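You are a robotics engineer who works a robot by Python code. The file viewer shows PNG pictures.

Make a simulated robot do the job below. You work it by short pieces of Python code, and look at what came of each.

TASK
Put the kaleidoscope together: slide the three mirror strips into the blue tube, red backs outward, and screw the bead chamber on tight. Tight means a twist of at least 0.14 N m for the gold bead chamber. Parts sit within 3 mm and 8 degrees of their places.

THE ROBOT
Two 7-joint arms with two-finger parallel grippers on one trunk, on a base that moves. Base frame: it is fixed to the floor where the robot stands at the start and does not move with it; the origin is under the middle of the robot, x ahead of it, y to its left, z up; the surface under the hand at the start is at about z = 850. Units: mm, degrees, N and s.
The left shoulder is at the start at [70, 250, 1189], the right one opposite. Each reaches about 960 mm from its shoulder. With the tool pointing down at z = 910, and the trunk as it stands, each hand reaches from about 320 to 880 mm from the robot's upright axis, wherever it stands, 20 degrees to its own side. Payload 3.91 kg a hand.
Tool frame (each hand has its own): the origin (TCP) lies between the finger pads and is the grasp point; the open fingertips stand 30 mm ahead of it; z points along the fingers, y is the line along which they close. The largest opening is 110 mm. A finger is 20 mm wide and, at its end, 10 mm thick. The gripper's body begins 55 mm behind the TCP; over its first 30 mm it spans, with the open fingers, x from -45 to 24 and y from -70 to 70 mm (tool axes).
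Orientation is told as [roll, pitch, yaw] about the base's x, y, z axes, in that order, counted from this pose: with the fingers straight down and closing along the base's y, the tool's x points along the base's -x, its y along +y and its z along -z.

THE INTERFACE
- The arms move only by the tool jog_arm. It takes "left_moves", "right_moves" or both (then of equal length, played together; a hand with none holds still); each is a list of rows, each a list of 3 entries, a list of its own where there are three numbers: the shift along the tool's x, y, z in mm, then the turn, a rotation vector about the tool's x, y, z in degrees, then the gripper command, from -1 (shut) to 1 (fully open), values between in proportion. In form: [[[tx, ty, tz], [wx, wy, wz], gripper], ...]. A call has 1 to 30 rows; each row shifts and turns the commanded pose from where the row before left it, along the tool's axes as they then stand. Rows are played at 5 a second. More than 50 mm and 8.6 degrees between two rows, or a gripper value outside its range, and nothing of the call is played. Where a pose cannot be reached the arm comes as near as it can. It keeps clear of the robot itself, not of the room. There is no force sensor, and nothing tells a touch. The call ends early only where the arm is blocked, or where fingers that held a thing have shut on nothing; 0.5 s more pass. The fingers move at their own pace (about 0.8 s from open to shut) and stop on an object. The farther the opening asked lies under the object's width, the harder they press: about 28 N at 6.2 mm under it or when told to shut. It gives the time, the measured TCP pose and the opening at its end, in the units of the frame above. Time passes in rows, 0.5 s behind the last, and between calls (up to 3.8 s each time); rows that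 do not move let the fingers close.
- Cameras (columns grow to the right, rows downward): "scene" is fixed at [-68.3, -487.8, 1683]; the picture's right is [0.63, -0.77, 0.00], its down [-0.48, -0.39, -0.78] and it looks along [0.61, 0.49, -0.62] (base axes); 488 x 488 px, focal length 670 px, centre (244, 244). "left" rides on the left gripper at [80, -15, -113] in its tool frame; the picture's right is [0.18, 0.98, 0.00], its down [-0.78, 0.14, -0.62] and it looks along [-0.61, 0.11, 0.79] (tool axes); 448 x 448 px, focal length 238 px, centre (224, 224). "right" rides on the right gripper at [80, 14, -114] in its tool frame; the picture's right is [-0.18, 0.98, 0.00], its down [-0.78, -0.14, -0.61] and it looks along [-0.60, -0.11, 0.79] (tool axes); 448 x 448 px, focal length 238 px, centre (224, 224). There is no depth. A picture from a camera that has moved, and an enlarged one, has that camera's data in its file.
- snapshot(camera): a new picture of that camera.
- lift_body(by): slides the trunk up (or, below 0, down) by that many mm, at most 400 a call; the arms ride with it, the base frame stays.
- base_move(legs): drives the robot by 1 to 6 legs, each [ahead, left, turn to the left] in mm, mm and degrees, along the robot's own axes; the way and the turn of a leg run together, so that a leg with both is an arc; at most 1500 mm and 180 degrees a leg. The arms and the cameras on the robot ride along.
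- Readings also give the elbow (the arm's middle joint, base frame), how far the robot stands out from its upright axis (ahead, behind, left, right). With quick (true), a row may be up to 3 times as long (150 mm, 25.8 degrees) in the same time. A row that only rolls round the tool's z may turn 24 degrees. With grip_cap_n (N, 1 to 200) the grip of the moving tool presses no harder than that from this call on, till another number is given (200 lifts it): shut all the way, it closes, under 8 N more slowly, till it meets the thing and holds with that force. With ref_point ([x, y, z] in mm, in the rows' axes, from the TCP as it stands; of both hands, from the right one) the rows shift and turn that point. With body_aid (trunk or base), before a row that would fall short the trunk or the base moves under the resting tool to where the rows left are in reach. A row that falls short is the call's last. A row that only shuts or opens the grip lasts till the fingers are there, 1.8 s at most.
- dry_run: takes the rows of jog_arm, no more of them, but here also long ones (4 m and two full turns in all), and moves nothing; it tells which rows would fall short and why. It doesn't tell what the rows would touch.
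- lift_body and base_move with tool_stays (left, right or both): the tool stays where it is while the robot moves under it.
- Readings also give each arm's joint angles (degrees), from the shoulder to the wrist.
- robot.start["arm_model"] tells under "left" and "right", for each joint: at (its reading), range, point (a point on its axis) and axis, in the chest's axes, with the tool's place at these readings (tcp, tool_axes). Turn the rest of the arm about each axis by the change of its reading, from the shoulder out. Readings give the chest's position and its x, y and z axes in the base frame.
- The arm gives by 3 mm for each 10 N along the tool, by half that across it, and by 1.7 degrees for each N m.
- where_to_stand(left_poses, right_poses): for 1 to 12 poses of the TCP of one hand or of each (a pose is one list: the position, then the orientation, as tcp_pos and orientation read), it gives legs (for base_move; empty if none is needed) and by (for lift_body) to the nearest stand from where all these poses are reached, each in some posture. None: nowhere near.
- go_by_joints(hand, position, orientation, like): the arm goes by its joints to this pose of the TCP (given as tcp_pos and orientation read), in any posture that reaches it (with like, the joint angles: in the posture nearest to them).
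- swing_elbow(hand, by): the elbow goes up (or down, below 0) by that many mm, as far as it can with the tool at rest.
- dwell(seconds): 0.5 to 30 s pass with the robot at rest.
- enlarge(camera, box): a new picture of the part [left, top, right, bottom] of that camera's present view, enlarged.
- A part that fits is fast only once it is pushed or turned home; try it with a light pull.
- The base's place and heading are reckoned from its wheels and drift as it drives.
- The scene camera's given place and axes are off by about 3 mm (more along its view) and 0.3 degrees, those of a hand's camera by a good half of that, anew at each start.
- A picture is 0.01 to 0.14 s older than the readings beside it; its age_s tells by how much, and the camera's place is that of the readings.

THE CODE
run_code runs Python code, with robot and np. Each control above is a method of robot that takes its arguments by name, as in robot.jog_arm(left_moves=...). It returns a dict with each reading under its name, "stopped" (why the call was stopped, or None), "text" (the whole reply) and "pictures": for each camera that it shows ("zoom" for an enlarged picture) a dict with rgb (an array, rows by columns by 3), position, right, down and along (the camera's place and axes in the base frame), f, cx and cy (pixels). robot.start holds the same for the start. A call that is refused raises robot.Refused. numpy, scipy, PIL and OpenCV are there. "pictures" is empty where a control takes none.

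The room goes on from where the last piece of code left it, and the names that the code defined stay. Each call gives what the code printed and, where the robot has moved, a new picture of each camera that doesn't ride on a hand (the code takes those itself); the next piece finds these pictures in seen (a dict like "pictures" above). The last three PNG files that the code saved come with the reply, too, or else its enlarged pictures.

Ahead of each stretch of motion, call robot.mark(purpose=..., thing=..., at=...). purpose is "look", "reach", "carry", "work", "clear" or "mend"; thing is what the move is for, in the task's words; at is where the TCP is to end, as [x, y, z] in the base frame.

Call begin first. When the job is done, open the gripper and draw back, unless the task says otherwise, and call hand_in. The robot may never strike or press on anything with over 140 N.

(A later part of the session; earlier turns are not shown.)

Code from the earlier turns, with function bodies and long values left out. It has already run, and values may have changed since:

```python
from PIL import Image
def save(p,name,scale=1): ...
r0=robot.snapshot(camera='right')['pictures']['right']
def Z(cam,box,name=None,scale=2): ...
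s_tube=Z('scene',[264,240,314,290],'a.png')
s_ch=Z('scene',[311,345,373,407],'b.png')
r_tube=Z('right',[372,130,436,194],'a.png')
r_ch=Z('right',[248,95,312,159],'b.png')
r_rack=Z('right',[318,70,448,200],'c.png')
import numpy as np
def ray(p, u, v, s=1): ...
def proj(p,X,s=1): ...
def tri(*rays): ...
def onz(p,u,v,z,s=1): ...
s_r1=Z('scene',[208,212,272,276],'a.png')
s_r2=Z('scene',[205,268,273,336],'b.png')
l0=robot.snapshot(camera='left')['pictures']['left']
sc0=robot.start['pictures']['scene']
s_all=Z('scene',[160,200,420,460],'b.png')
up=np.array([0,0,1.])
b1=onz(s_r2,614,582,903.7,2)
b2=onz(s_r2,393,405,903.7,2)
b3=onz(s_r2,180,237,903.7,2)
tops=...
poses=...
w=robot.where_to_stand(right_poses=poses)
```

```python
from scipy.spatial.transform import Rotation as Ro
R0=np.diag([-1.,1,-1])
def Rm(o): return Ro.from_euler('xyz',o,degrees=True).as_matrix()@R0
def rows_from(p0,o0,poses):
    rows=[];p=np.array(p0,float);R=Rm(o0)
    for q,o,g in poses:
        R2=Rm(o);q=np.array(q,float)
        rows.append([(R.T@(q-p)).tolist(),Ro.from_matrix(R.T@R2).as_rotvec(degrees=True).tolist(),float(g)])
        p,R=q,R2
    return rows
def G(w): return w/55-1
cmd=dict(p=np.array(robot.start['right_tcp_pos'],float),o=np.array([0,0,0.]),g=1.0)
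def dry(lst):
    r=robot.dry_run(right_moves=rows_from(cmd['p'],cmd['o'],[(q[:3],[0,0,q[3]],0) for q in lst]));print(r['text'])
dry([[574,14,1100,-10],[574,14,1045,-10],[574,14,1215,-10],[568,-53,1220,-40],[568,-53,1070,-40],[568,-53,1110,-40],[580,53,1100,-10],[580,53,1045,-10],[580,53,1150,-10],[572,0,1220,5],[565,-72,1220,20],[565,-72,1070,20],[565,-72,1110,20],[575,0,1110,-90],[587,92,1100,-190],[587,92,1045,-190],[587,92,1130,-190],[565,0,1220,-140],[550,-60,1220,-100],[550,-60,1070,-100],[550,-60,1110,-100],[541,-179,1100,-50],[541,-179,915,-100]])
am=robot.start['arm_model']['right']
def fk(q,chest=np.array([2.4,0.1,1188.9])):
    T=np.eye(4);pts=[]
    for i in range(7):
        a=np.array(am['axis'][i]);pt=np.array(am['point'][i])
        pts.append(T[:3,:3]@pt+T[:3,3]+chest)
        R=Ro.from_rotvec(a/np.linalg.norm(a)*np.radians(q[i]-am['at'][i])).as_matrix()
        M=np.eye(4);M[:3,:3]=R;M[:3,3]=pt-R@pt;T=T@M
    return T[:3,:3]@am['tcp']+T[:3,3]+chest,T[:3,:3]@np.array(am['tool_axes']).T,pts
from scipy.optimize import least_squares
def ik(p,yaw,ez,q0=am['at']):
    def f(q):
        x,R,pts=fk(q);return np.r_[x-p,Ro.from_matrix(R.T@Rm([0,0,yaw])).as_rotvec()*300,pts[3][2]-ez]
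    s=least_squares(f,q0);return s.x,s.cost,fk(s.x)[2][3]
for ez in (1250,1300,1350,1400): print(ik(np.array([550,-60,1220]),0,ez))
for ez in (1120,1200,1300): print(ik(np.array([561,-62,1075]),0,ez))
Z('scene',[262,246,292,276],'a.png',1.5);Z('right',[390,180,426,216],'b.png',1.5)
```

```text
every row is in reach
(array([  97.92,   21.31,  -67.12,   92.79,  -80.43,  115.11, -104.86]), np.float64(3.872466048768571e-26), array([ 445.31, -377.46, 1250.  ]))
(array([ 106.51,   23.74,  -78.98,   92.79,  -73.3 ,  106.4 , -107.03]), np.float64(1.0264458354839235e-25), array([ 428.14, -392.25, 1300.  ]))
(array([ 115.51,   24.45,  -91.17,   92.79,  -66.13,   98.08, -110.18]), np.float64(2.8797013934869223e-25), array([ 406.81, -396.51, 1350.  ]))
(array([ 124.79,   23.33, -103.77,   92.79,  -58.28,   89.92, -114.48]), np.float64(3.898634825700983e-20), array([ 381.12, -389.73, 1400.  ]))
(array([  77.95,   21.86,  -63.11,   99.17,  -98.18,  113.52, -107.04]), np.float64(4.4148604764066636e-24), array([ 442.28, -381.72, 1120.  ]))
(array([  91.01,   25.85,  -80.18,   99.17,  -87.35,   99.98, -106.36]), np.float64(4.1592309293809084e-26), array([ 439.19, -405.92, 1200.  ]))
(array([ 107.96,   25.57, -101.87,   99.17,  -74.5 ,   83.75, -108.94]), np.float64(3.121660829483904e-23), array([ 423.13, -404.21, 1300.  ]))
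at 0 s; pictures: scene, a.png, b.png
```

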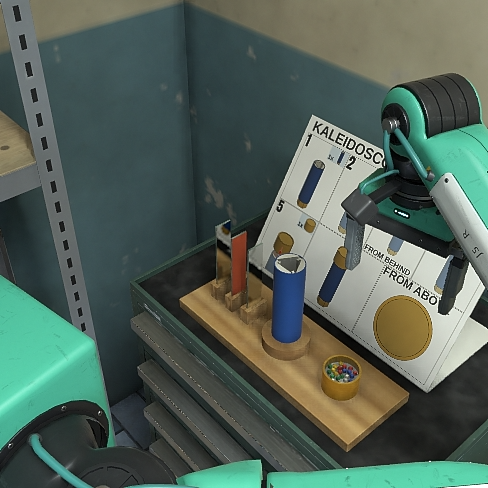

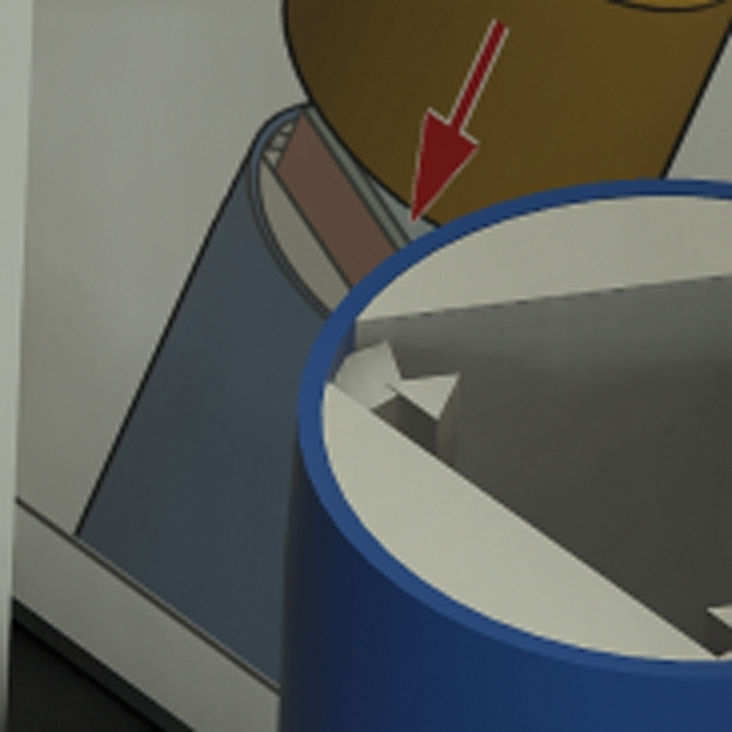

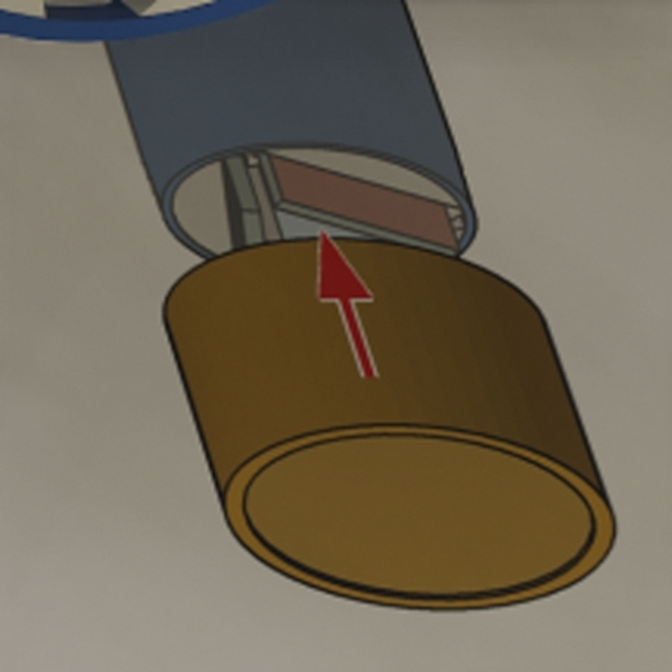

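```python
def bez(ctrl,t):
    c=[np.array(x,float) for x in ctrl]
    while len(c)>1: c=[a*(1-t)+b*t for a,b in zip(c[:-1],c[1:])]
    return c[0]
def plan(wps,g=None,step=32,turn=7.5,rad=25,gspan=(0,0.8),nmin=2):
    # wps: [x,y,z,yaw] or [x,y,z,roll,pitch,yaw]; corners rounded, eased
    W=[np.r_[cmd['p'],cmd['o']]]+[np.array(w if len(w)==6 else [*w[:3],0,0,w[3]],float) for w in wps]
    pts=[W[0]]
    for i in range(1,len(W)-1):
        r=rad[i-1] if np.ndim(rad) else rad
        la=np.linalg.norm((W[i]-W[i-1])[:3]);lb=np.linalg.norm((W[i+1]-W[i])[:3])
        a=W[i]+(W[i-1]-W[i])*min(r/max(la,1e-6),0.5);b=W[i]+(W[i+1]-W[i])*min(r/max(lb,1e-6),0.5)
        pts+=[bez([a,W[i],b],t) for t in np.linspace(0,1,15)]
    pts.append(W[-1]);pts=np.array(pts);d=np.diff(pts,axis=0)
    s=np.r_[0,np.cumsum(np.maximum(np.linalg.norm(d[:,:3],axis=1)/step,np.linalg.norm(d[:,3:],axis=1)/turn)+1e-9)]
    n=nmin
    while True:
        v=np.minimum(1,np.minimum(np.arange(1,n+1),np.arange(n,0,-1))/3)
        if v.sum()>=s[-1]: break
        n+=1
    u=np.cumsum(v)/v.sum()
    Q=np.array([np.interp(u*s[-1],s,pts[:,k]) for k in range(6)]).T
    g=cmd['g'] if g is None else g
    gs=cmd['g']+(g-cmd['g'])*np.clip((u-gspan[0])/(gspan[1]-gspan[0]),0,1)
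    return [(q[:3],q[3:],gg) for q,gg in zip(Q,gs)]
last=None
def show(r):
    print('t',r['time'],'stopped',r['stopped'],'tcp',r['right_tcp_pos'],r['right_orientation'],'w',r['right_grip_width'],'\n   cmd',cmd['p'],cmd['o'],'q',r['right_joint angles'],'chest',r['chest position'],r['robot x, y, heading'])
def play(poses,**kw):
    global last
    for i in range(0,len(poses),30):
        ch=poses[i:i+30]
        r=robot.jog_arm(right_moves=rows_from(cmd['p'],cmd['o'],ch),**kw);last=r
        cmd['p'],cmd['o'],cmd['g']=np.array(ch[-1][0],float),np.array(ch[-1][1],float),float(ch[-1][2])
        show(r)
        if r['stopped']: print(r['text']);raise RuntimeError('stopped')
    return r
def grip(g,**kw): return play([(cmd['p'],cmd['o'],g)],**kw)
def ZX(cam,X,half,name=None,scale=2):
    p=robot.snapshot(camera=cam)['pictures'][cam]
    u,v=np.round(proj(p,X)).astype(int);N=p['rgb'].shape[0]
    u=min(max(u,half),N-half);v=min(max(v,half),N-half)
    return Z(cam,[int(u-half),int(v-half),int(u+half),int(v+half)],name,scale)
robot.mark(purpose='reach',thing='first mirror strip',at=[573.8,15,1045])
r=play(plan([[566,-10,1105,-9],[573.8,15,1075,-10]],g=G(24)))
print(r['text'],r['pictures'].keys())
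r1=robot.snapshot(camera='right')['pictures']['right'];save(r1,'a.png',2)
r1s=ZX('right',[574,15,1035],37,'b.png')
s1s=ZX('scene',[574,15,1040],36,'c.png')
```

```text
t 3.5 stopped None tcp [570.9, 17.1, 1077.9] [-0.1, 0.2, -10.0] w 24.4 
   cmd [ 573.8   15.  1075. ] [  0.   0. -10.] q [98.4, 15.3, -89.1, 90.4, -81.8, 93.0, -94.7] chest [2.5, 0.9, 1189.4] [1.9, 0.4, 0.1]
time: 3.5
left_tcp_pos: [80.9, 262.4, 550.5]
left_orientation: [0.8, -5.1, -12.4]
left_grip_width: 110.0
left_joint angles: [-54.2, 14.2, -8.3, 114.7, 0.1, -54.2, 4.0]
left_elbow: [-235.0, 345.5, 946.0]
right_tcp_pos: [570.9, 17.1, 1077.9]
right_orientation: [-0.1, 0.2, -10.0]
right_grip_width: 24.4
right_joint angles: [98.4, 15.3, -89.1, 90.4, -81.8, 93.0, -94.7]
right_elbow: [457.1, -336.4, 1248.7]
right joints allow a turn about the tool's z of: [300.0, -70.0]
trunk travel left (down, up): [-624.0, 316.0]
robot x, y, heading: [1.9, 0.4, 0.1]
stands out: [619.0, 314.0, 413.0, 400.0]
chest position: [2.5, 0.9, 1189.4]
chest axes: [[1.0, 0.0, -0.0018], [0.0, 1.0, -0.0005], [0.0018, 0.0005, 1.0]] dict_keys([])
at 4 s; pictures: scene, a.png, b.png, c.png
```

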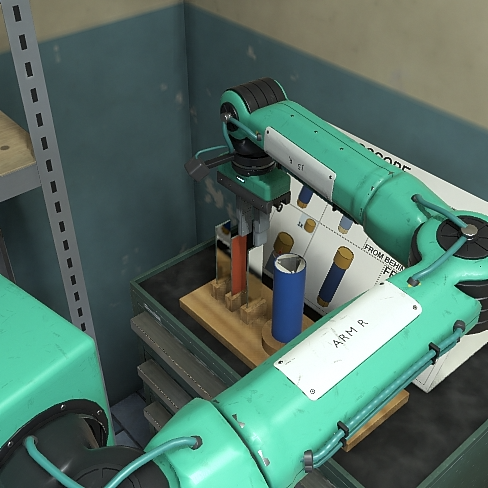

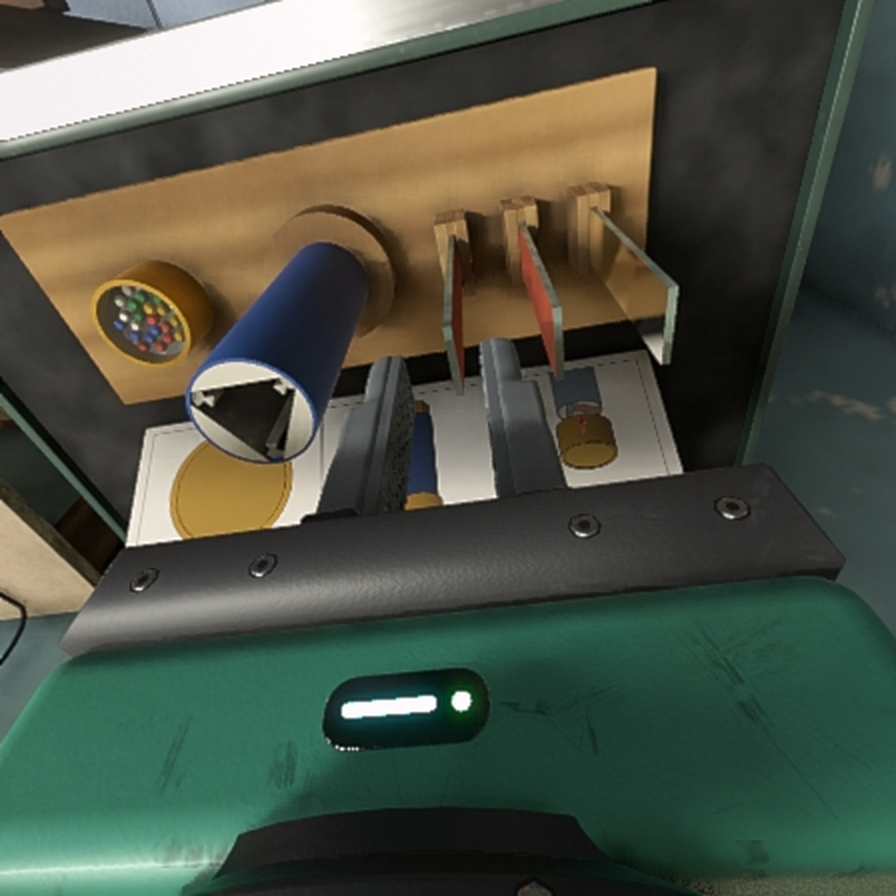

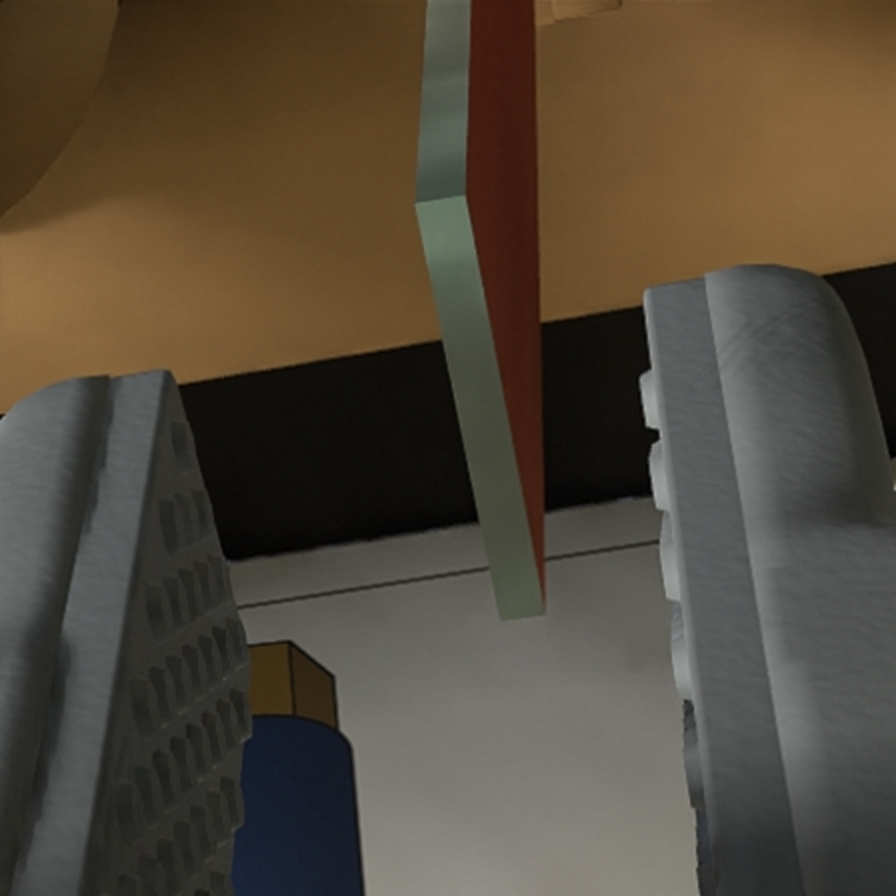

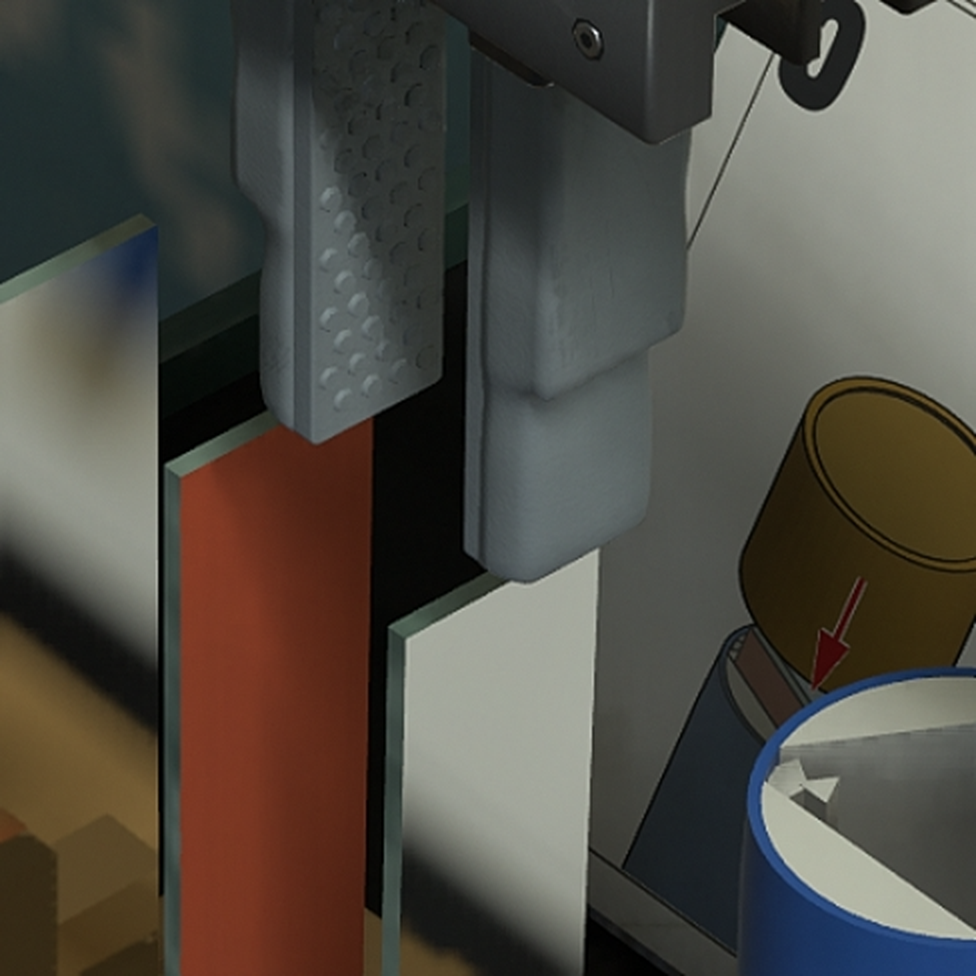

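```python
r1t=ZX('right',[561,-62,1042],37,'a.png')
r1b=ZX('right',[583,73,1026],40,'b.png')
print({k:(v if k!='rgb' else v.shape) for k,v in r1.items()})
Rt=Rm(last['right_orientation']);pt=np.array(last['right_tcp_pos'])
print('cam in tool',Rt.T@(r1['position']-pt),Rt.T@r1['right'],Rt.T@r1['along'])
for a,b in zip(tops[0],[(416,204),(500,620),(546,614),(467,195)]): print(tri(ray(s_r1,*a,2),ray(r1s,*b,2)))
for a,b in [((315,446),(645,290)),((465,548),(168,369))]:
    X,e=tri(ray(s1s,*a,2),ray(r1s,*b,2));print('finger',X,e,Rt.T@(X-pt))
```

```text
{'position': array([ 495.6,   43.6, 1190.4]), 'right': array([ 0.34,  0.94, -0.  ]), 'down': array([ 0.74, -0.27,  0.61]), 'along': array([ 0.57, -0.21, -0.79]), 'f': 237.7, 'cx': 224.0, 'cy': 224.0, 'age_s': 0.094, 'rgb': (448, 448, 3)}
cam in tool [  79.15   12.83 -112.25] [-0.18  0.98 -0.  ] [-0.6  -0.11  0.79]
(array([ 562.68,   16.91, 1023.38]), [0.466277164851378, 0.4662771648512866])
(array([ 592.22,   11.88, 1023.44]), [0.6564522541040132, 0.6564522541040315])
(array([ 592.97,   14.91, 1023.38]), [0.5752561771291484, 0.5752561771289691])
(array([ 563.31,   19.99, 1023.32]), [0.38835839016763096, 0.38835839016776863])
finger [ 562.81   30.4  1044.85] [0.5799594229757405, 0.5799594229759242] [10.16 11.75 33.07]
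finger [ 557.64    4.47 1046.28] [0.5372813686841155, 0.5372813686839717] [ 10.75 -14.68  31.68]
at 4 s; pictures: a.png, b.png
```

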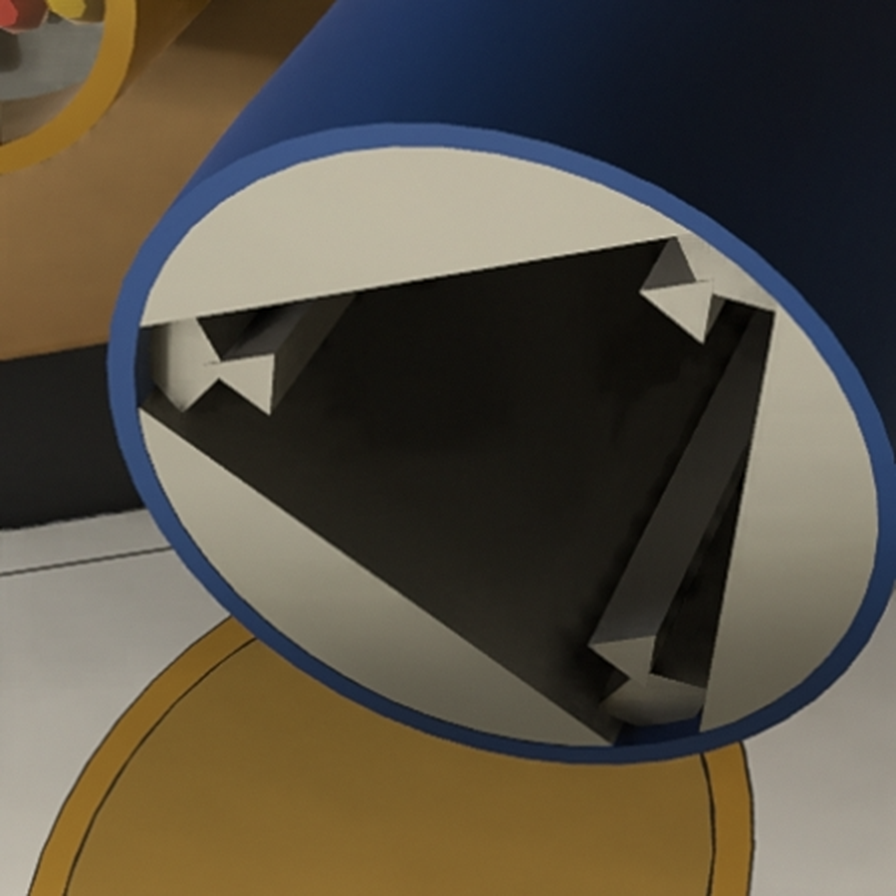

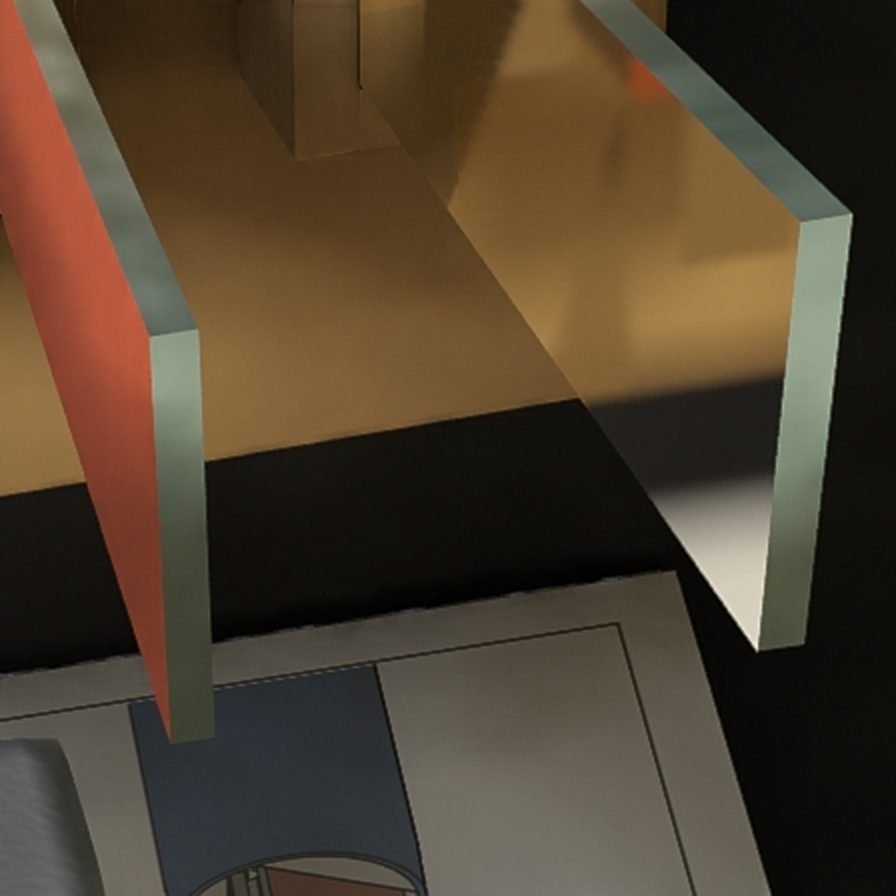

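```python
CT=np.array([80,14,-114.])
_al=np.array([-0.603,-0.108,0.790]);_al/=np.linalg.norm(_al);_r=np.array([-0.176,0.984,0]);_r-=_al*(_r@_al);_r/=np.linalg.norm(_r)
RC=np.stack([_r,np.cross(_al,_r),_al],1)
def camR(p): 
    U,S,V=np.linalg.svd(np.stack([p['right'],p['down'],p['along']],1));return U@V
stops=[]
def addstop(r,p):
    Rt=camR(p)@RC.T
    x,Rf,_=fk(r['right_joint angles'],np.zeros(3));Ac=np.array(r['chest axes']).T
    s=dict(cmd=cmd['p'].copy(),o=cmd['o'].copy(),tcp=np.array(r['right_tcp_pos']),R=Rm(r['right_orientation']),Rc=Rt,pc=p['position']-Rt@CT,w=r['right_grip_width'],fk=Ac@x+r['chest position'],Rf=Ac@Rf)
    stops.append(s)
    print('stop',len(stops)-1,'tcp-cmd',s['tcp']-s['cmd'],'cam-cmd',s['pc']-s['cmd'],'fk-cmd',s['fk']-s['cmd'],'ori',eul(s['R']),eul(Rt),eul(s['Rf']))
    return len(stops)-1
def eul(R): return Ro.from_matrix(R@R0).as_euler('xyz',degrees=True)
_c=dict(cmd);cmd.update(p=np.array(robot.start['right_tcp_pos']),o=np.zeros(3));addstop(robot.start,r0);cmd.update(_c);addstop(last,r1)
obs=[] # (name, picture, stop or None (camera), u,v, stop of the tool point)
def ob(p,st,d,ts=None,s=2):
    for k,(u,v) in d.items(): obs.append((k,{q:p[q] for q in ('f','cx','cy')},st,u/s,v/s,st if ts is None else ts))
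# tube points: slot letter, kind (e chord end, t rail tip, n notch), side (+ ccw)
ob(s_tube,None,{'Ae+':(245,375),'Ae-':(690,318),'Be+':(750,358),'Ce+':(543,646),'Ce-':(222,422),'At+':(328,417),'Ct-':(313,452),'At-':(634,379),'Bt+':(675,405),'Bt-':(591,600),'Ct+':(531,610)})
ob(r_tube,0,{'Ae+':(735,377),'Ae-':(358,711),'Be+':(286,712),'Ce+':(302,319),'Ce-':(731,314),'At+':(623,399),'Ct-':(622,354),'At-':(371,630),'Bt+':(319,630),'Bt-':(280,404),'Ct+':(330,358)})
ob(r1t,1,{'Ae+':(775,311),'Ae-':(700,733),'Be+':(615,745),'Be-':(139,407),'Ce+':(140,328),'At+':(703,343),'Ct-':(641,292),'At-':(657,636),'Bt+':(590,645),'Bt-':(270,414),'Ct+':(274,354),'Cn+':(220,361),'Bn-':(219,379),'Cn-':(695,281),'An+':(713,292),'An-':(651,673),'Bn+':(630,678)})
for i,t in enumerate(tops): ob(s_r1,None,{f'w_s{i+1}{j}':q for j,q in enumerate(t)})
ob(r1s,1,{f'w_s1{j}':q for j,q in enumerate([(416,204),(500,620),(546,614),(467,195)])})
ob(r1b,1,{f'w_s2{j}':q for j,q in enumerate([(150,336),(171,743),(214,738),(198,329)])})
ob(r1b,1,{f'w_s3{j}':q for j,q in enumerate([(801,222),(758,651),(804,645),(852,213)])})
for j,(a,b) in enumerate([((609,641),(580,297)),((387,461),(755,295)),((608,818),(507,269)),((511,562),(655,297)),((291,385),(830,294))]):
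    ob(s_r2,None,{f'w_h{j}':a});ob(r_rack,0,{f'w_h{j}':b})
ob(s_ch,None,{'w_ch':(490,386)});ob(r_ch,0,{'w_ch':(450,487)})
ob(s1s,None,{'F+':(315,446),'F-':(465,548)},ts=1);ob(r1s,1,{'F+':(645,290),'F-':(168,369)})
def solve(verbose=True):
    global S
    x0={'sc':np.zeros(6),'hc':np.zeros(6),'tube':np.array([561,-62,1042,50,13.5,17.3,9,12,-3,16.]),'fing':np.array([10,0.5,30.])}
    for i in range(len(stops)): x0[f'st{i}']=np.zeros(6)
    for o in obs:
        if o[0].startswith('w_'): x0[o[0]]=np.array([570,0,1000.])
        if o[0].startswith('H'): x0[o[0][:2]]=np.array([0,0,20,0,0,0.]);x0['L']=np.array([150.])
    keys=list(x0);idx=np.cumsum([0]+[len(x0[k]) for k in keys])
    def un(x): return {k:x[idx[i]:idx[i+1]] for i,k in enumerate(keys)}
    def f(x,det=False):
        S=un(x);res=[S['sc'][:3]/3,S['sc'][3:]/0.3,S['hc'][:3]/1.7,S['hc'][3:]/0.2,(S['fing']-[10,0.5,30])/[0.3,0.7,0.4]]
        T=[toolpose(S,i) for i in range(len(stops))];C={i:campose(S,i) for i in [None]+list(range(len(stops)))}
        for i,s in enumerate(stops):
            p,R=T[i];res+=[(p-s['tcp'])/1.0,(p-s['pc'])/0.8,Ro.from_matrix(R.T@s['R']).as_rotvec(degrees=True)/0.15,S[f'st{i}'][3:]/0.1]
        for k in keys:
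            if k[0]=='H': res.append((S[k]-[0,0,20,0,0,0])/[3,0.3,5,0.5,2,0.5])
        if 'L' in S: res.append((S['L']-150)/5)
        e=[]
        for k,p,st,u,v,ts in obs:
            X=point(S,k,ts,T);c,R=C[st];d=R.T@(X-c)
            e.append(np.array([d[0]/d[2]*p['f']+p['cx']-u,d[1]/d[2]*p['f']+p['cy']-v]))
        if det: return e
        return np.concatenate(res+e)
    s=least_squares(f,np.concatenate([x0[k] for k in keys]),method='lm');S=un(s.x)
    e=np.array(f(s.x,True));print('rms px',np.sqrt((e**2).mean()),[(o[0],o[2],o[5],ee.round(1)) for o,ee in zip(obs,e) if np.abs(ee).max()>2.2])
    if verbose:
        for k in keys:
            if not k.startswith('w_s'): print(k,S[k])
    for i in range(len(stops))[-4:]: p,R=toolpose(S,i);print('tool',i,p,'-cmd',p-stops[i]['cmd'],eul(R))
def rv(v): return Ro.from_rotvec(v,degrees=True).as_matrix()
def toolpose(S,i): d=S[f'st{i}'];return stops[i]['pc']+d[:3],stops[i]['Rc']@rv(d[3:])
RS=camR(sc0)
def campose(S,i):
    if i is None: return sc0['position']+S['sc'][:3],RS@rv(S['sc'][3:])
    p,R=toolpose(S,i);return p+R@(CT+S['hc'][:3]),R@RC@rv(S['hc'][3:])
def slotax(S,l):
    a=np.radians(S['tube'][3]+{'A':0,'B':-120,'C':120}[l]);return np.array([np.cos(a),np.sin(a),0]),np.array([-np.sin(a),np.cos(a),0])
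def point(S,k,ts=None,T=None):
    if k.startswith('w_'): return S[k]
    if k[0] in 'ABC':
        t=S['tube'];n,tt=slotax(S,k[0]);sg=1 if k[2]=='+' else -1
        a,b,dz={'e':(t[4],t[5],0),'t':(t[6],t[7],t[8]),'n':(t[6],t[9],t[8])}[k[1]]
        return t[:3]+a*n+sg*b*tt+dz*up
    p,R=T[ts] if T else toolpose(S,ts)
    sg=lambda c:{'+':1,'-':-1,'0':0}[c]
    if k[0]=='F':
        F=S['fing'];return p+R@np.array([F[0]*(-1 if k[2:]=='b' else 1),sg(k[1])*(stops[ts]['w']/2+F[1]),F[2]])
    if k[0]=='H': # H1b+-: held strip, bottom/top, sign in tool x, sign in tool y
        h=S[k[:2]];return p+R@(h[:3]+rv(h[3:])@np.array([15*sg(k[3]),1.5*sg(k[4]),S['L'][0] if k[2]=='b' else 0]))
def fixed(p,st):
    c,R=campose(S,st);q=dict(p);q.update(position=c,right=R[:,0],down=R[:,1],along=R[:,2]);return q
solve()
def strip(i):
    Q=np.array([S[f'w_s{i}{j}'] for j in range(4)]);d=Q[1]+Q[2]-Q[0]-Q[3];return Q.mean(0),np.linalg.norm(d)/2,np.degrees(np.arctan2(d[1],d[0]))
for i in (1,2,3): print(strip(i))
```

```text
stop 0 tcp-cmd [0. 0. 0.] cam-cmd [ 0.12  1.52 -1.13] fk-cmd [-1.26  1.97  1.62] ori [0. 0. 0.] [ 0.06 -0.13 -0.14] [-0.03 -0.01  0.01]
stop 1 tcp-cmd [-2.9  2.1  2.9] cam-cmd [-1.99  0.96  1.3 ] fk-cmd [-3.91  2.77  4.39] ori [ -0.1   0.2 -10. ] [-0.03  0.08 -9.95] [-0.01  0.08 -9.91]
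rms px 0.6180301754080479 [('Ae+', 1, 1, array([ 1.2, -3.4]))]
sc [ 1.55 -1.4  -1.62  0.18 -0.09  0.12]
hc [-1.46  0.42  2.52 -0.36  0.04  0.19]
tube [ 565.97  -59.33 1039.26   50.2    13.73   17.53    9.62   11.99   -2.01   15.46]
fing [10.07  0.78 29.83]
st0 [-0.07 -0.74  1.07 -0.01 -0.01 -0.08]
st1 [-0.4   0.66  0.07  0.05  0.02  0.07]
w_h0 [556.59  14.9  899.07]
w_h1 [563.2   54.   899.58]
w_h2 [557.68  15.82 868.55]
w_h3 [559.92  32.3  898.64]
w_h4 [566.5   71.68 898.98]
w_ch [ 544.95 -177.3   907.4 ]
tool 0 [ 491.15 -260.82 1189.93] -cmd [ 0.05  0.78 -0.07] [ 0.07 -0.14 -0.06]
tool 1 [ 571.41   16.61 1076.37] -cmd [-2.39  1.61  1.37] [ -0.08   0.1  -10.02]
(array([ 578.98,   16.81, 1024.52]), np.float64(29.837490112365447), np.float64(-9.908183720112822))
(array([ 585.6,   56. , 1024.8]), np.float64(30.11622614403679), np.float64(-9.675847018342676))
(array([ 592.21,   95.17, 1025.08]), np.float64(30.099989257378894), np.float64(-9.532447478933323))
at 4 s; pictures: none, as the robot has not moved
```

```python
off=toolpose(S,1)[0]-stops[1]['cmd']
tg=strip(1)[0]+[0,0,19.5]
robot.mark(purpose='reach',thing='first mirror strip',at=tg.tolist())
ps=plan([[*(tg-off+[0,0,12]),-9.8],[*(tg-off),-9.8]],step=20,rad=10)
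ps.append((ps[-1][0],ps[-1][1],-1))
play(ps)
def look(X,hr=37,hs=30,full=False):
    p=robot.snapshot(camera='right')['pictures']['right'];i=addstop(last,p)
    if full: save(p,'c.png',2)
    return i,ZX('right',X,hr,'a.png'),ZX('scene',X,hs,'b.png')
i2,r2,s2=look(strip(1)[0],30,30)
```

```text
t 5.1 stopped None tcp [580.2, 17.2, 1044.9] [0.3, 0.1, -9.9] w 2.1 
   cmd [ 581.37   15.19 1042.65] [ 0.   0.  -9.8] q [96.4, 15.3, -91.5, 89.7, -83.8, 89.8, -95.7] chest [2.6, 0.9, 1189.8] [1.9, 0.4, 0.1]
stop 2 tcp-cmd [-1.17  2.01  2.25] cam-cmd [-0.69  1.68  1.45] fk-cmd [-2.39  2.24  3.86] ori [ 0.3  0.1 -9.9] [  0.27  -0.19 -10.08] [ 0.37  0.01 -9.96]
at 5 s; pictures: scene, a.png, b.png
```

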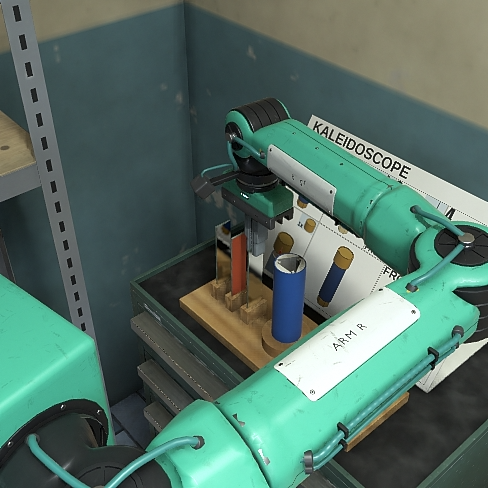

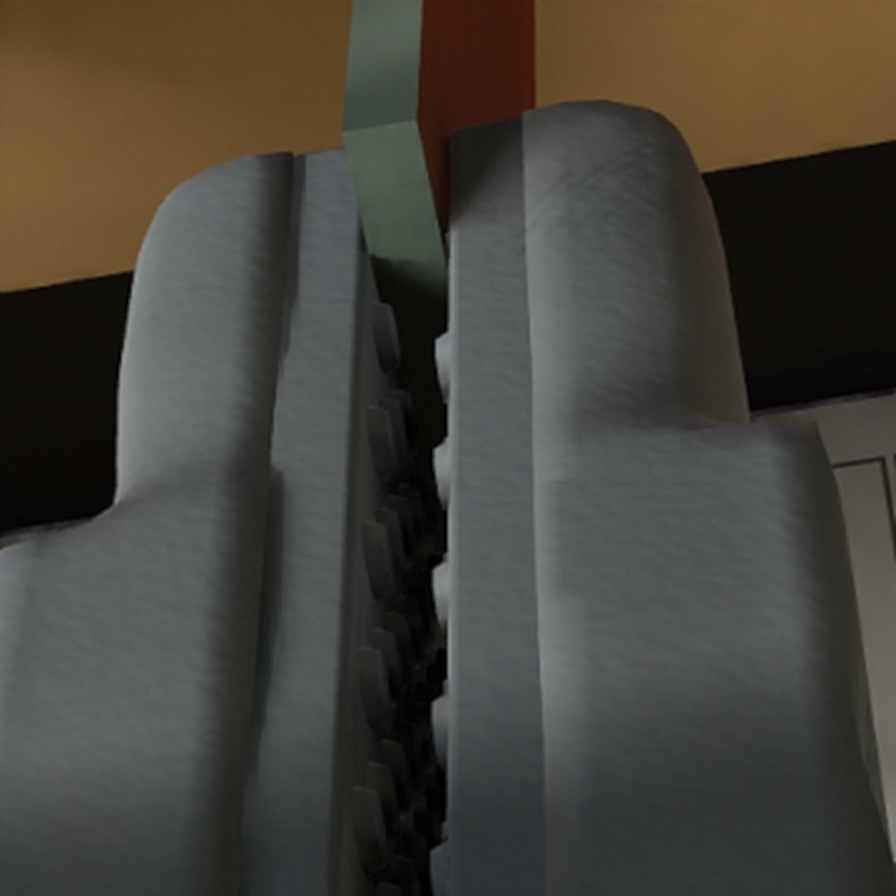

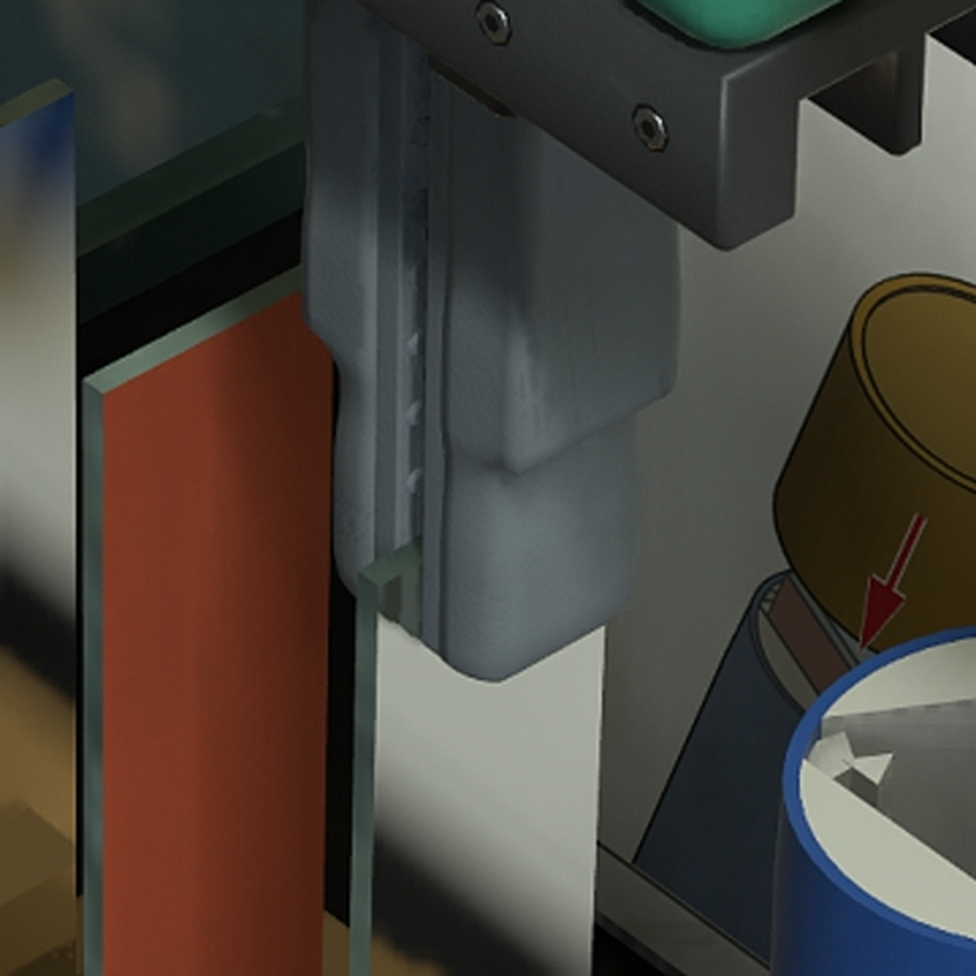

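```python
r2t=ZX('right',S['tube'][:3],44,'c.png')
ob(r2,i2,{'H1t+-':(342,132),'H1t++':(416,120),'F+':(450,131)});ob(s2,None,{'H1t+-':(378,586),'H1t++':(358,570),'F-':(421,637)},ts=i2)
off=np.array([-1.5,1.7,1.4])
def slotc(l): 
    t=S['tube'];return t[:3]+slotax(S,l)[0]*(t[4]+t[6])/2
c=slotc('A')-off
robot.mark(purpose='carry',thing='first mirror strip into the blue tube',at=(slotc('A')+[0,0,31]).tolist())
p=cmd['p']
ps=plan([[p[0],p[1],p[2]+65,-9.8],[p[0]-1,p[1]-8,1226,-30],[c[0],c[1],1217,-39.8]],rad=[25,30])
for q in ps: print(q[0],q[1][2].round(1))
play(ps)
i3,r3,s3=look(S['tube'][:3]+[0,0,5],30,28)
```

```text
[ 581.37   15.19 1052.31] -9.8
[ 581.37   15.19 1071.62] -9.8
[ 581.34   14.97 1100.59] -10.3
[ 581.18   13.71 1129.53] -13.6
[ 580.94   11.76 1158.44] -18.5
[ 580.7     9.81 1187.34] -23.4
[ 580.      2.87 1214.84] -29.1
[ 577.55  -23.54 1221.33] -35.1
[ 575.81  -42.56 1218.44] -38.2
[ 574.94  -52.07 1217.  ] -39.8
t 7.7 stopped None tcp [572.2, -49.7, 1219.0] [0.0, 0.3, -39.5] w 2.1 
   cmd [ 574.94  -52.07 1217.  ] [  0.    0.  -39.8] q [110.6, 21.9, -85.5, 88.0, -70.9, 102.3, -71.5] chest [2.5, 0.8, 1189.7] [1.9, 0.4, 0.1]
stop 3 tcp-cmd [-2.74  2.37  2.  ] cam-cmd [-1.46  1.85  1.51] fk-cmd [-3.28  2.44  3.64] ori [  0.    0.3 -39.5] [ -0.02   0.   -39.6 ] [  0.08   0.06 -39.53]
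at 8 s; pictures: scene, c.png, a.png, b.png
```

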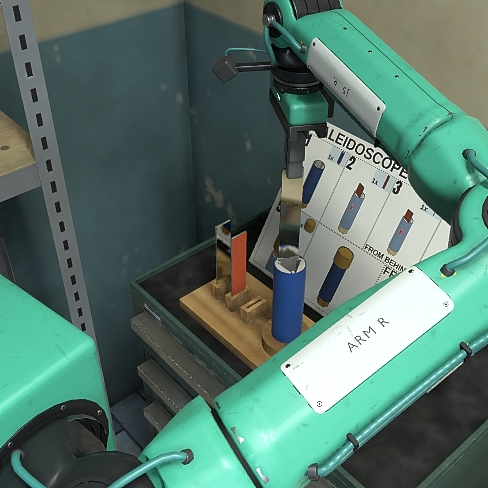

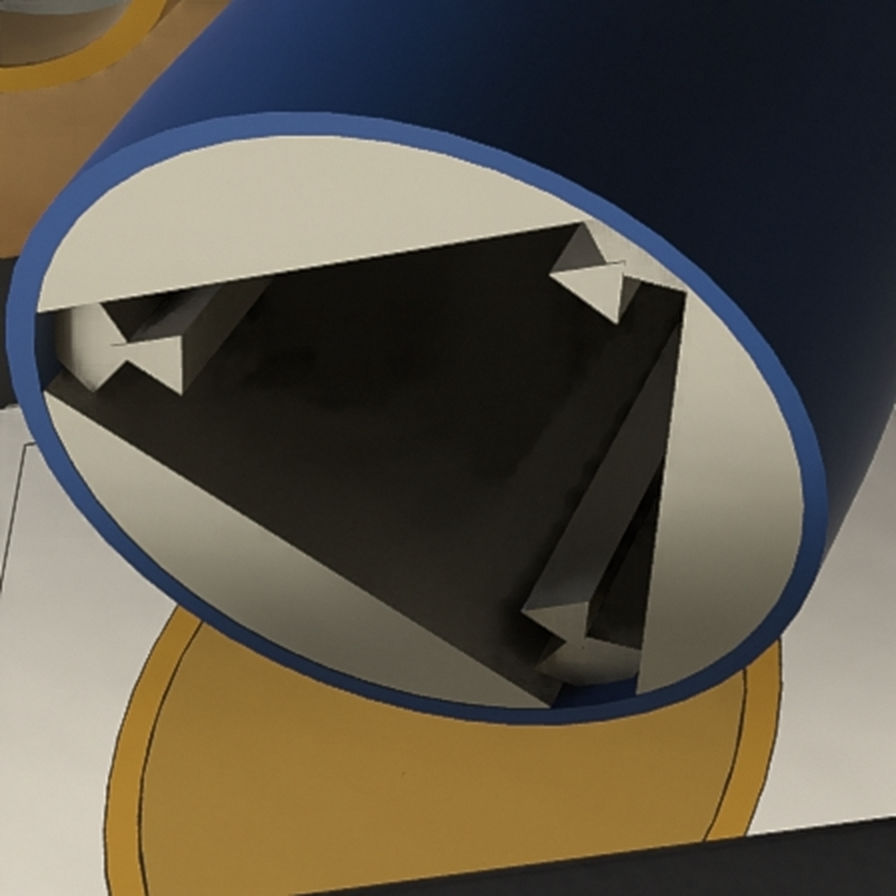

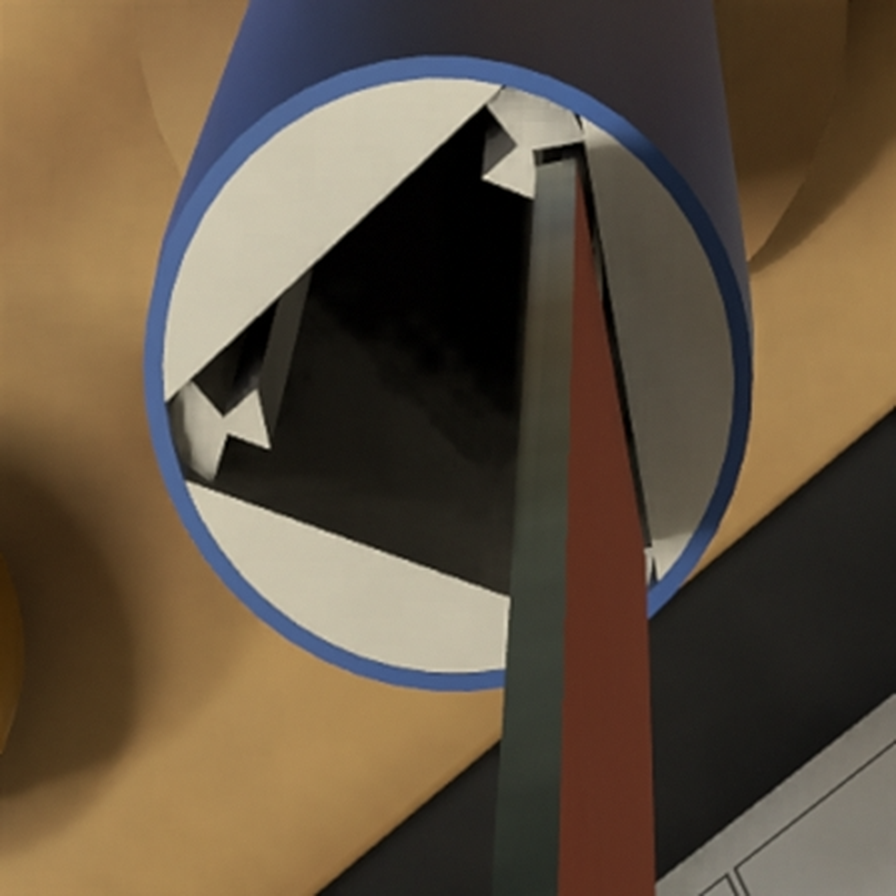

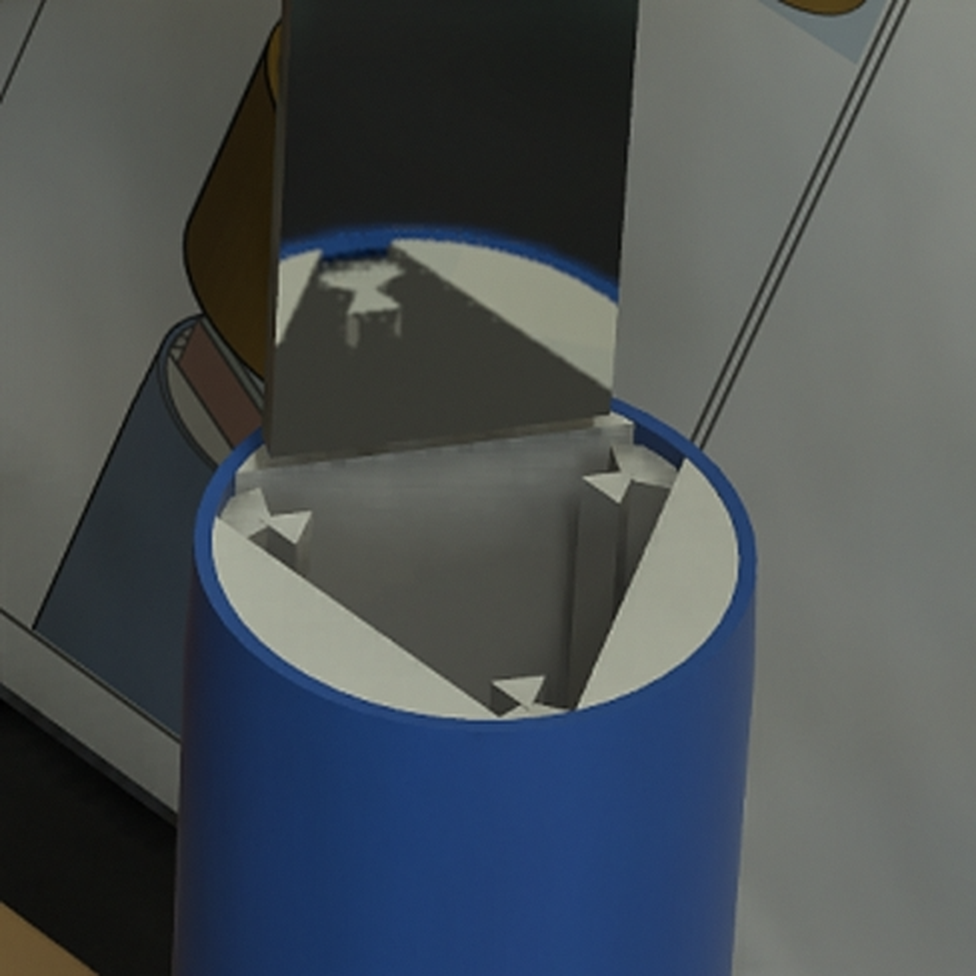

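```python
ob(r2t,i2,{'Ae-':(637,694),'Be+':(552,708),'Be-':(45,391),'Ce+':(37,314),'At+':(618,324),'Ct-':(550,274),'At-':(589,600),'Bt+':(522,611),'Bt-':(182,395),'Ct+':(182,336),'Cn+':(128,343),'Bn-':(128,361),'Cn-':(607,264),'An+':(625,275),'An-':(586,636),'Bn+':(565,642)})
ob(r3,i3,{'Ae+':(582,117),'Ce-':(505,85),'Ce+':(166,403),'Be-':(186,481),'Ct-':(482,179),'Ct+':(257,388),'Bt-':(271,448),'Cn-':(518,146),'An+':(533,151),'Cn+':(224,418),'Bn-':(228,434),'H1b+-':(535,166),'H1b++':(576,159),'H1b-+':(644,548)})
ob(s3,None,{'H1b+-':(271,456),'H1b--':(609,413),'At+':(312,510),'Ct-':(298,543),'At-':(583,479),'Bt+':(620,503),'Ae-':(633,421),'Be+':(687,458),'Bt-':(545,675),'Ct+':(491,683)},ts=i3)
obs[:]=[o for o in obs if not(o[0]=='Ae+' and o[2]==1)]
solve()
def inslot(h,l,st):
    n,t=slotax(S,l);c=slotc(l);o={}
    for k in ('b00','b+0','b-0','t00'):
        d=point(S,h+k,st)-c;o[k]=np.array([d@n,d@t,d[2]]);print(k,'n,t,z',o[k])
    return o
inslot('H1','A',i3)
from PIL import ImageDraw
def crops(items,name,half=20,mag=7):
    ims=[]
    for p,st,k,ts in items:
        u,v=proj(fixed(p,st),point(S,k,ts));a,b=int(u)-half,int(v)-half
        im=Image.fromarray(p['rgb']).crop((a,b,a+2*half,b+2*half));A=np.asarray(im).astype(float);A=((A-A.min())/(A.max()-A.min()+1e-6))**0.7*255
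        im=Image.fromarray(A.astype(np.uint8)).resize((2*half*mag,)*2,Image.BICUBIC);d=ImageDraw.Draw(im);x,y=(u-a)*mag,(v-b)*mag
        d.ellipse([x-3,y-3,x+3,y+3],outline=(0,255,0));d.text((3,3),f'{k} {st} {2*u:.0f},{2*v:.0f}',fill=(255,255,0));ims.append(im)
    w=2*half*mag;n=min(3,len(ims));out=Image.new('RGB',(w*n,w*((len(ims)+n-1)//n)))
    for i,im in enumerate(ims): out.paste(im,(w*(i%n),w*(i//n)))
    out.save(name)
crops([(r3,i3,k,i3) for k in ('H1b+-','H1b++','H1b-+')]+[(s3,None,k,i3) for k in ('H1b+-','H1b--')],'a.png')
s3t=ZX('scene',point(S,'H1t00',i3),28,'b.png');s_sh=Z('scene',[325,160,435,270],'c.png')
```

```text
rms px 0.5943942540770214 [('Ce+', 0, 0, array([-2.3, -0.3])), ('H1b-+', 3, 3, array([0.5, 3.6]))]
sc [-0.08 -1.9  -1.53  0.22 -0.06  0.12]
hc [-1.55  0.28  2.29 -0.3   0.08  0.25]
tube [ 566.37  -58.89 1038.57   50.21   13.78   17.66    9.64   11.98   -1.9    15.49]
fing [10.03  0.78 29.84]
st0 [-0.08 -0.99  1.05  0.03 -0.01 -0.09]
st1 [-0.11  1.19 -0.29  0.04  0.03  0.02]
st2 [-0.56  0.26  0.44 -0.06  0.1  -0.03]
st3 [-0.34 -0.2   0.43 -0.01  0.09  0.01]
w_h0 [556.59  15.18 898.78]
w_h1 [563.2   54.31 899.33]
w_h2 [557.62  16.03 868.33]
w_h3 [559.92  32.59 898.37]
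w_h4 [566.5   72.01 898.75]
w_ch [ 544.92 -177.27  906.98]
H1 [ 0.27 -0.08 20.54 -0.32  0.07 -0.27]
L [155.4]
tool 0 [ 491.14 -261.07 1189.92] -cmd [ 0.04  0.53 -0.08] [ 0.03 -0.14 -0.05]
tool 1 [ 571.7    17.15 1076.01] -cmd [-2.1   2.15  1.01] [-0.07  0.11 -9.97]
tool 2 [ 580.12   17.13 1044.54] -cmd [-1.25  1.94  1.89] [  0.33  -0.09 -10.05]
tool 3 [ 573.15  -50.42 1218.94] -cmd [-1.79  1.65  1.94] [ -0.01   0.09 -39.61]
b00 n,t,z [-0.08  0.95  4.43]
b+0 n,t,z [-0.2  15.95  4.47]
b-0 n,t,z [  0.03 -14.05   4.39]
t00 n,t,z [ -0.94   0.52 159.82]
at 8 s; pictures: a.png, b.png, c.png
```

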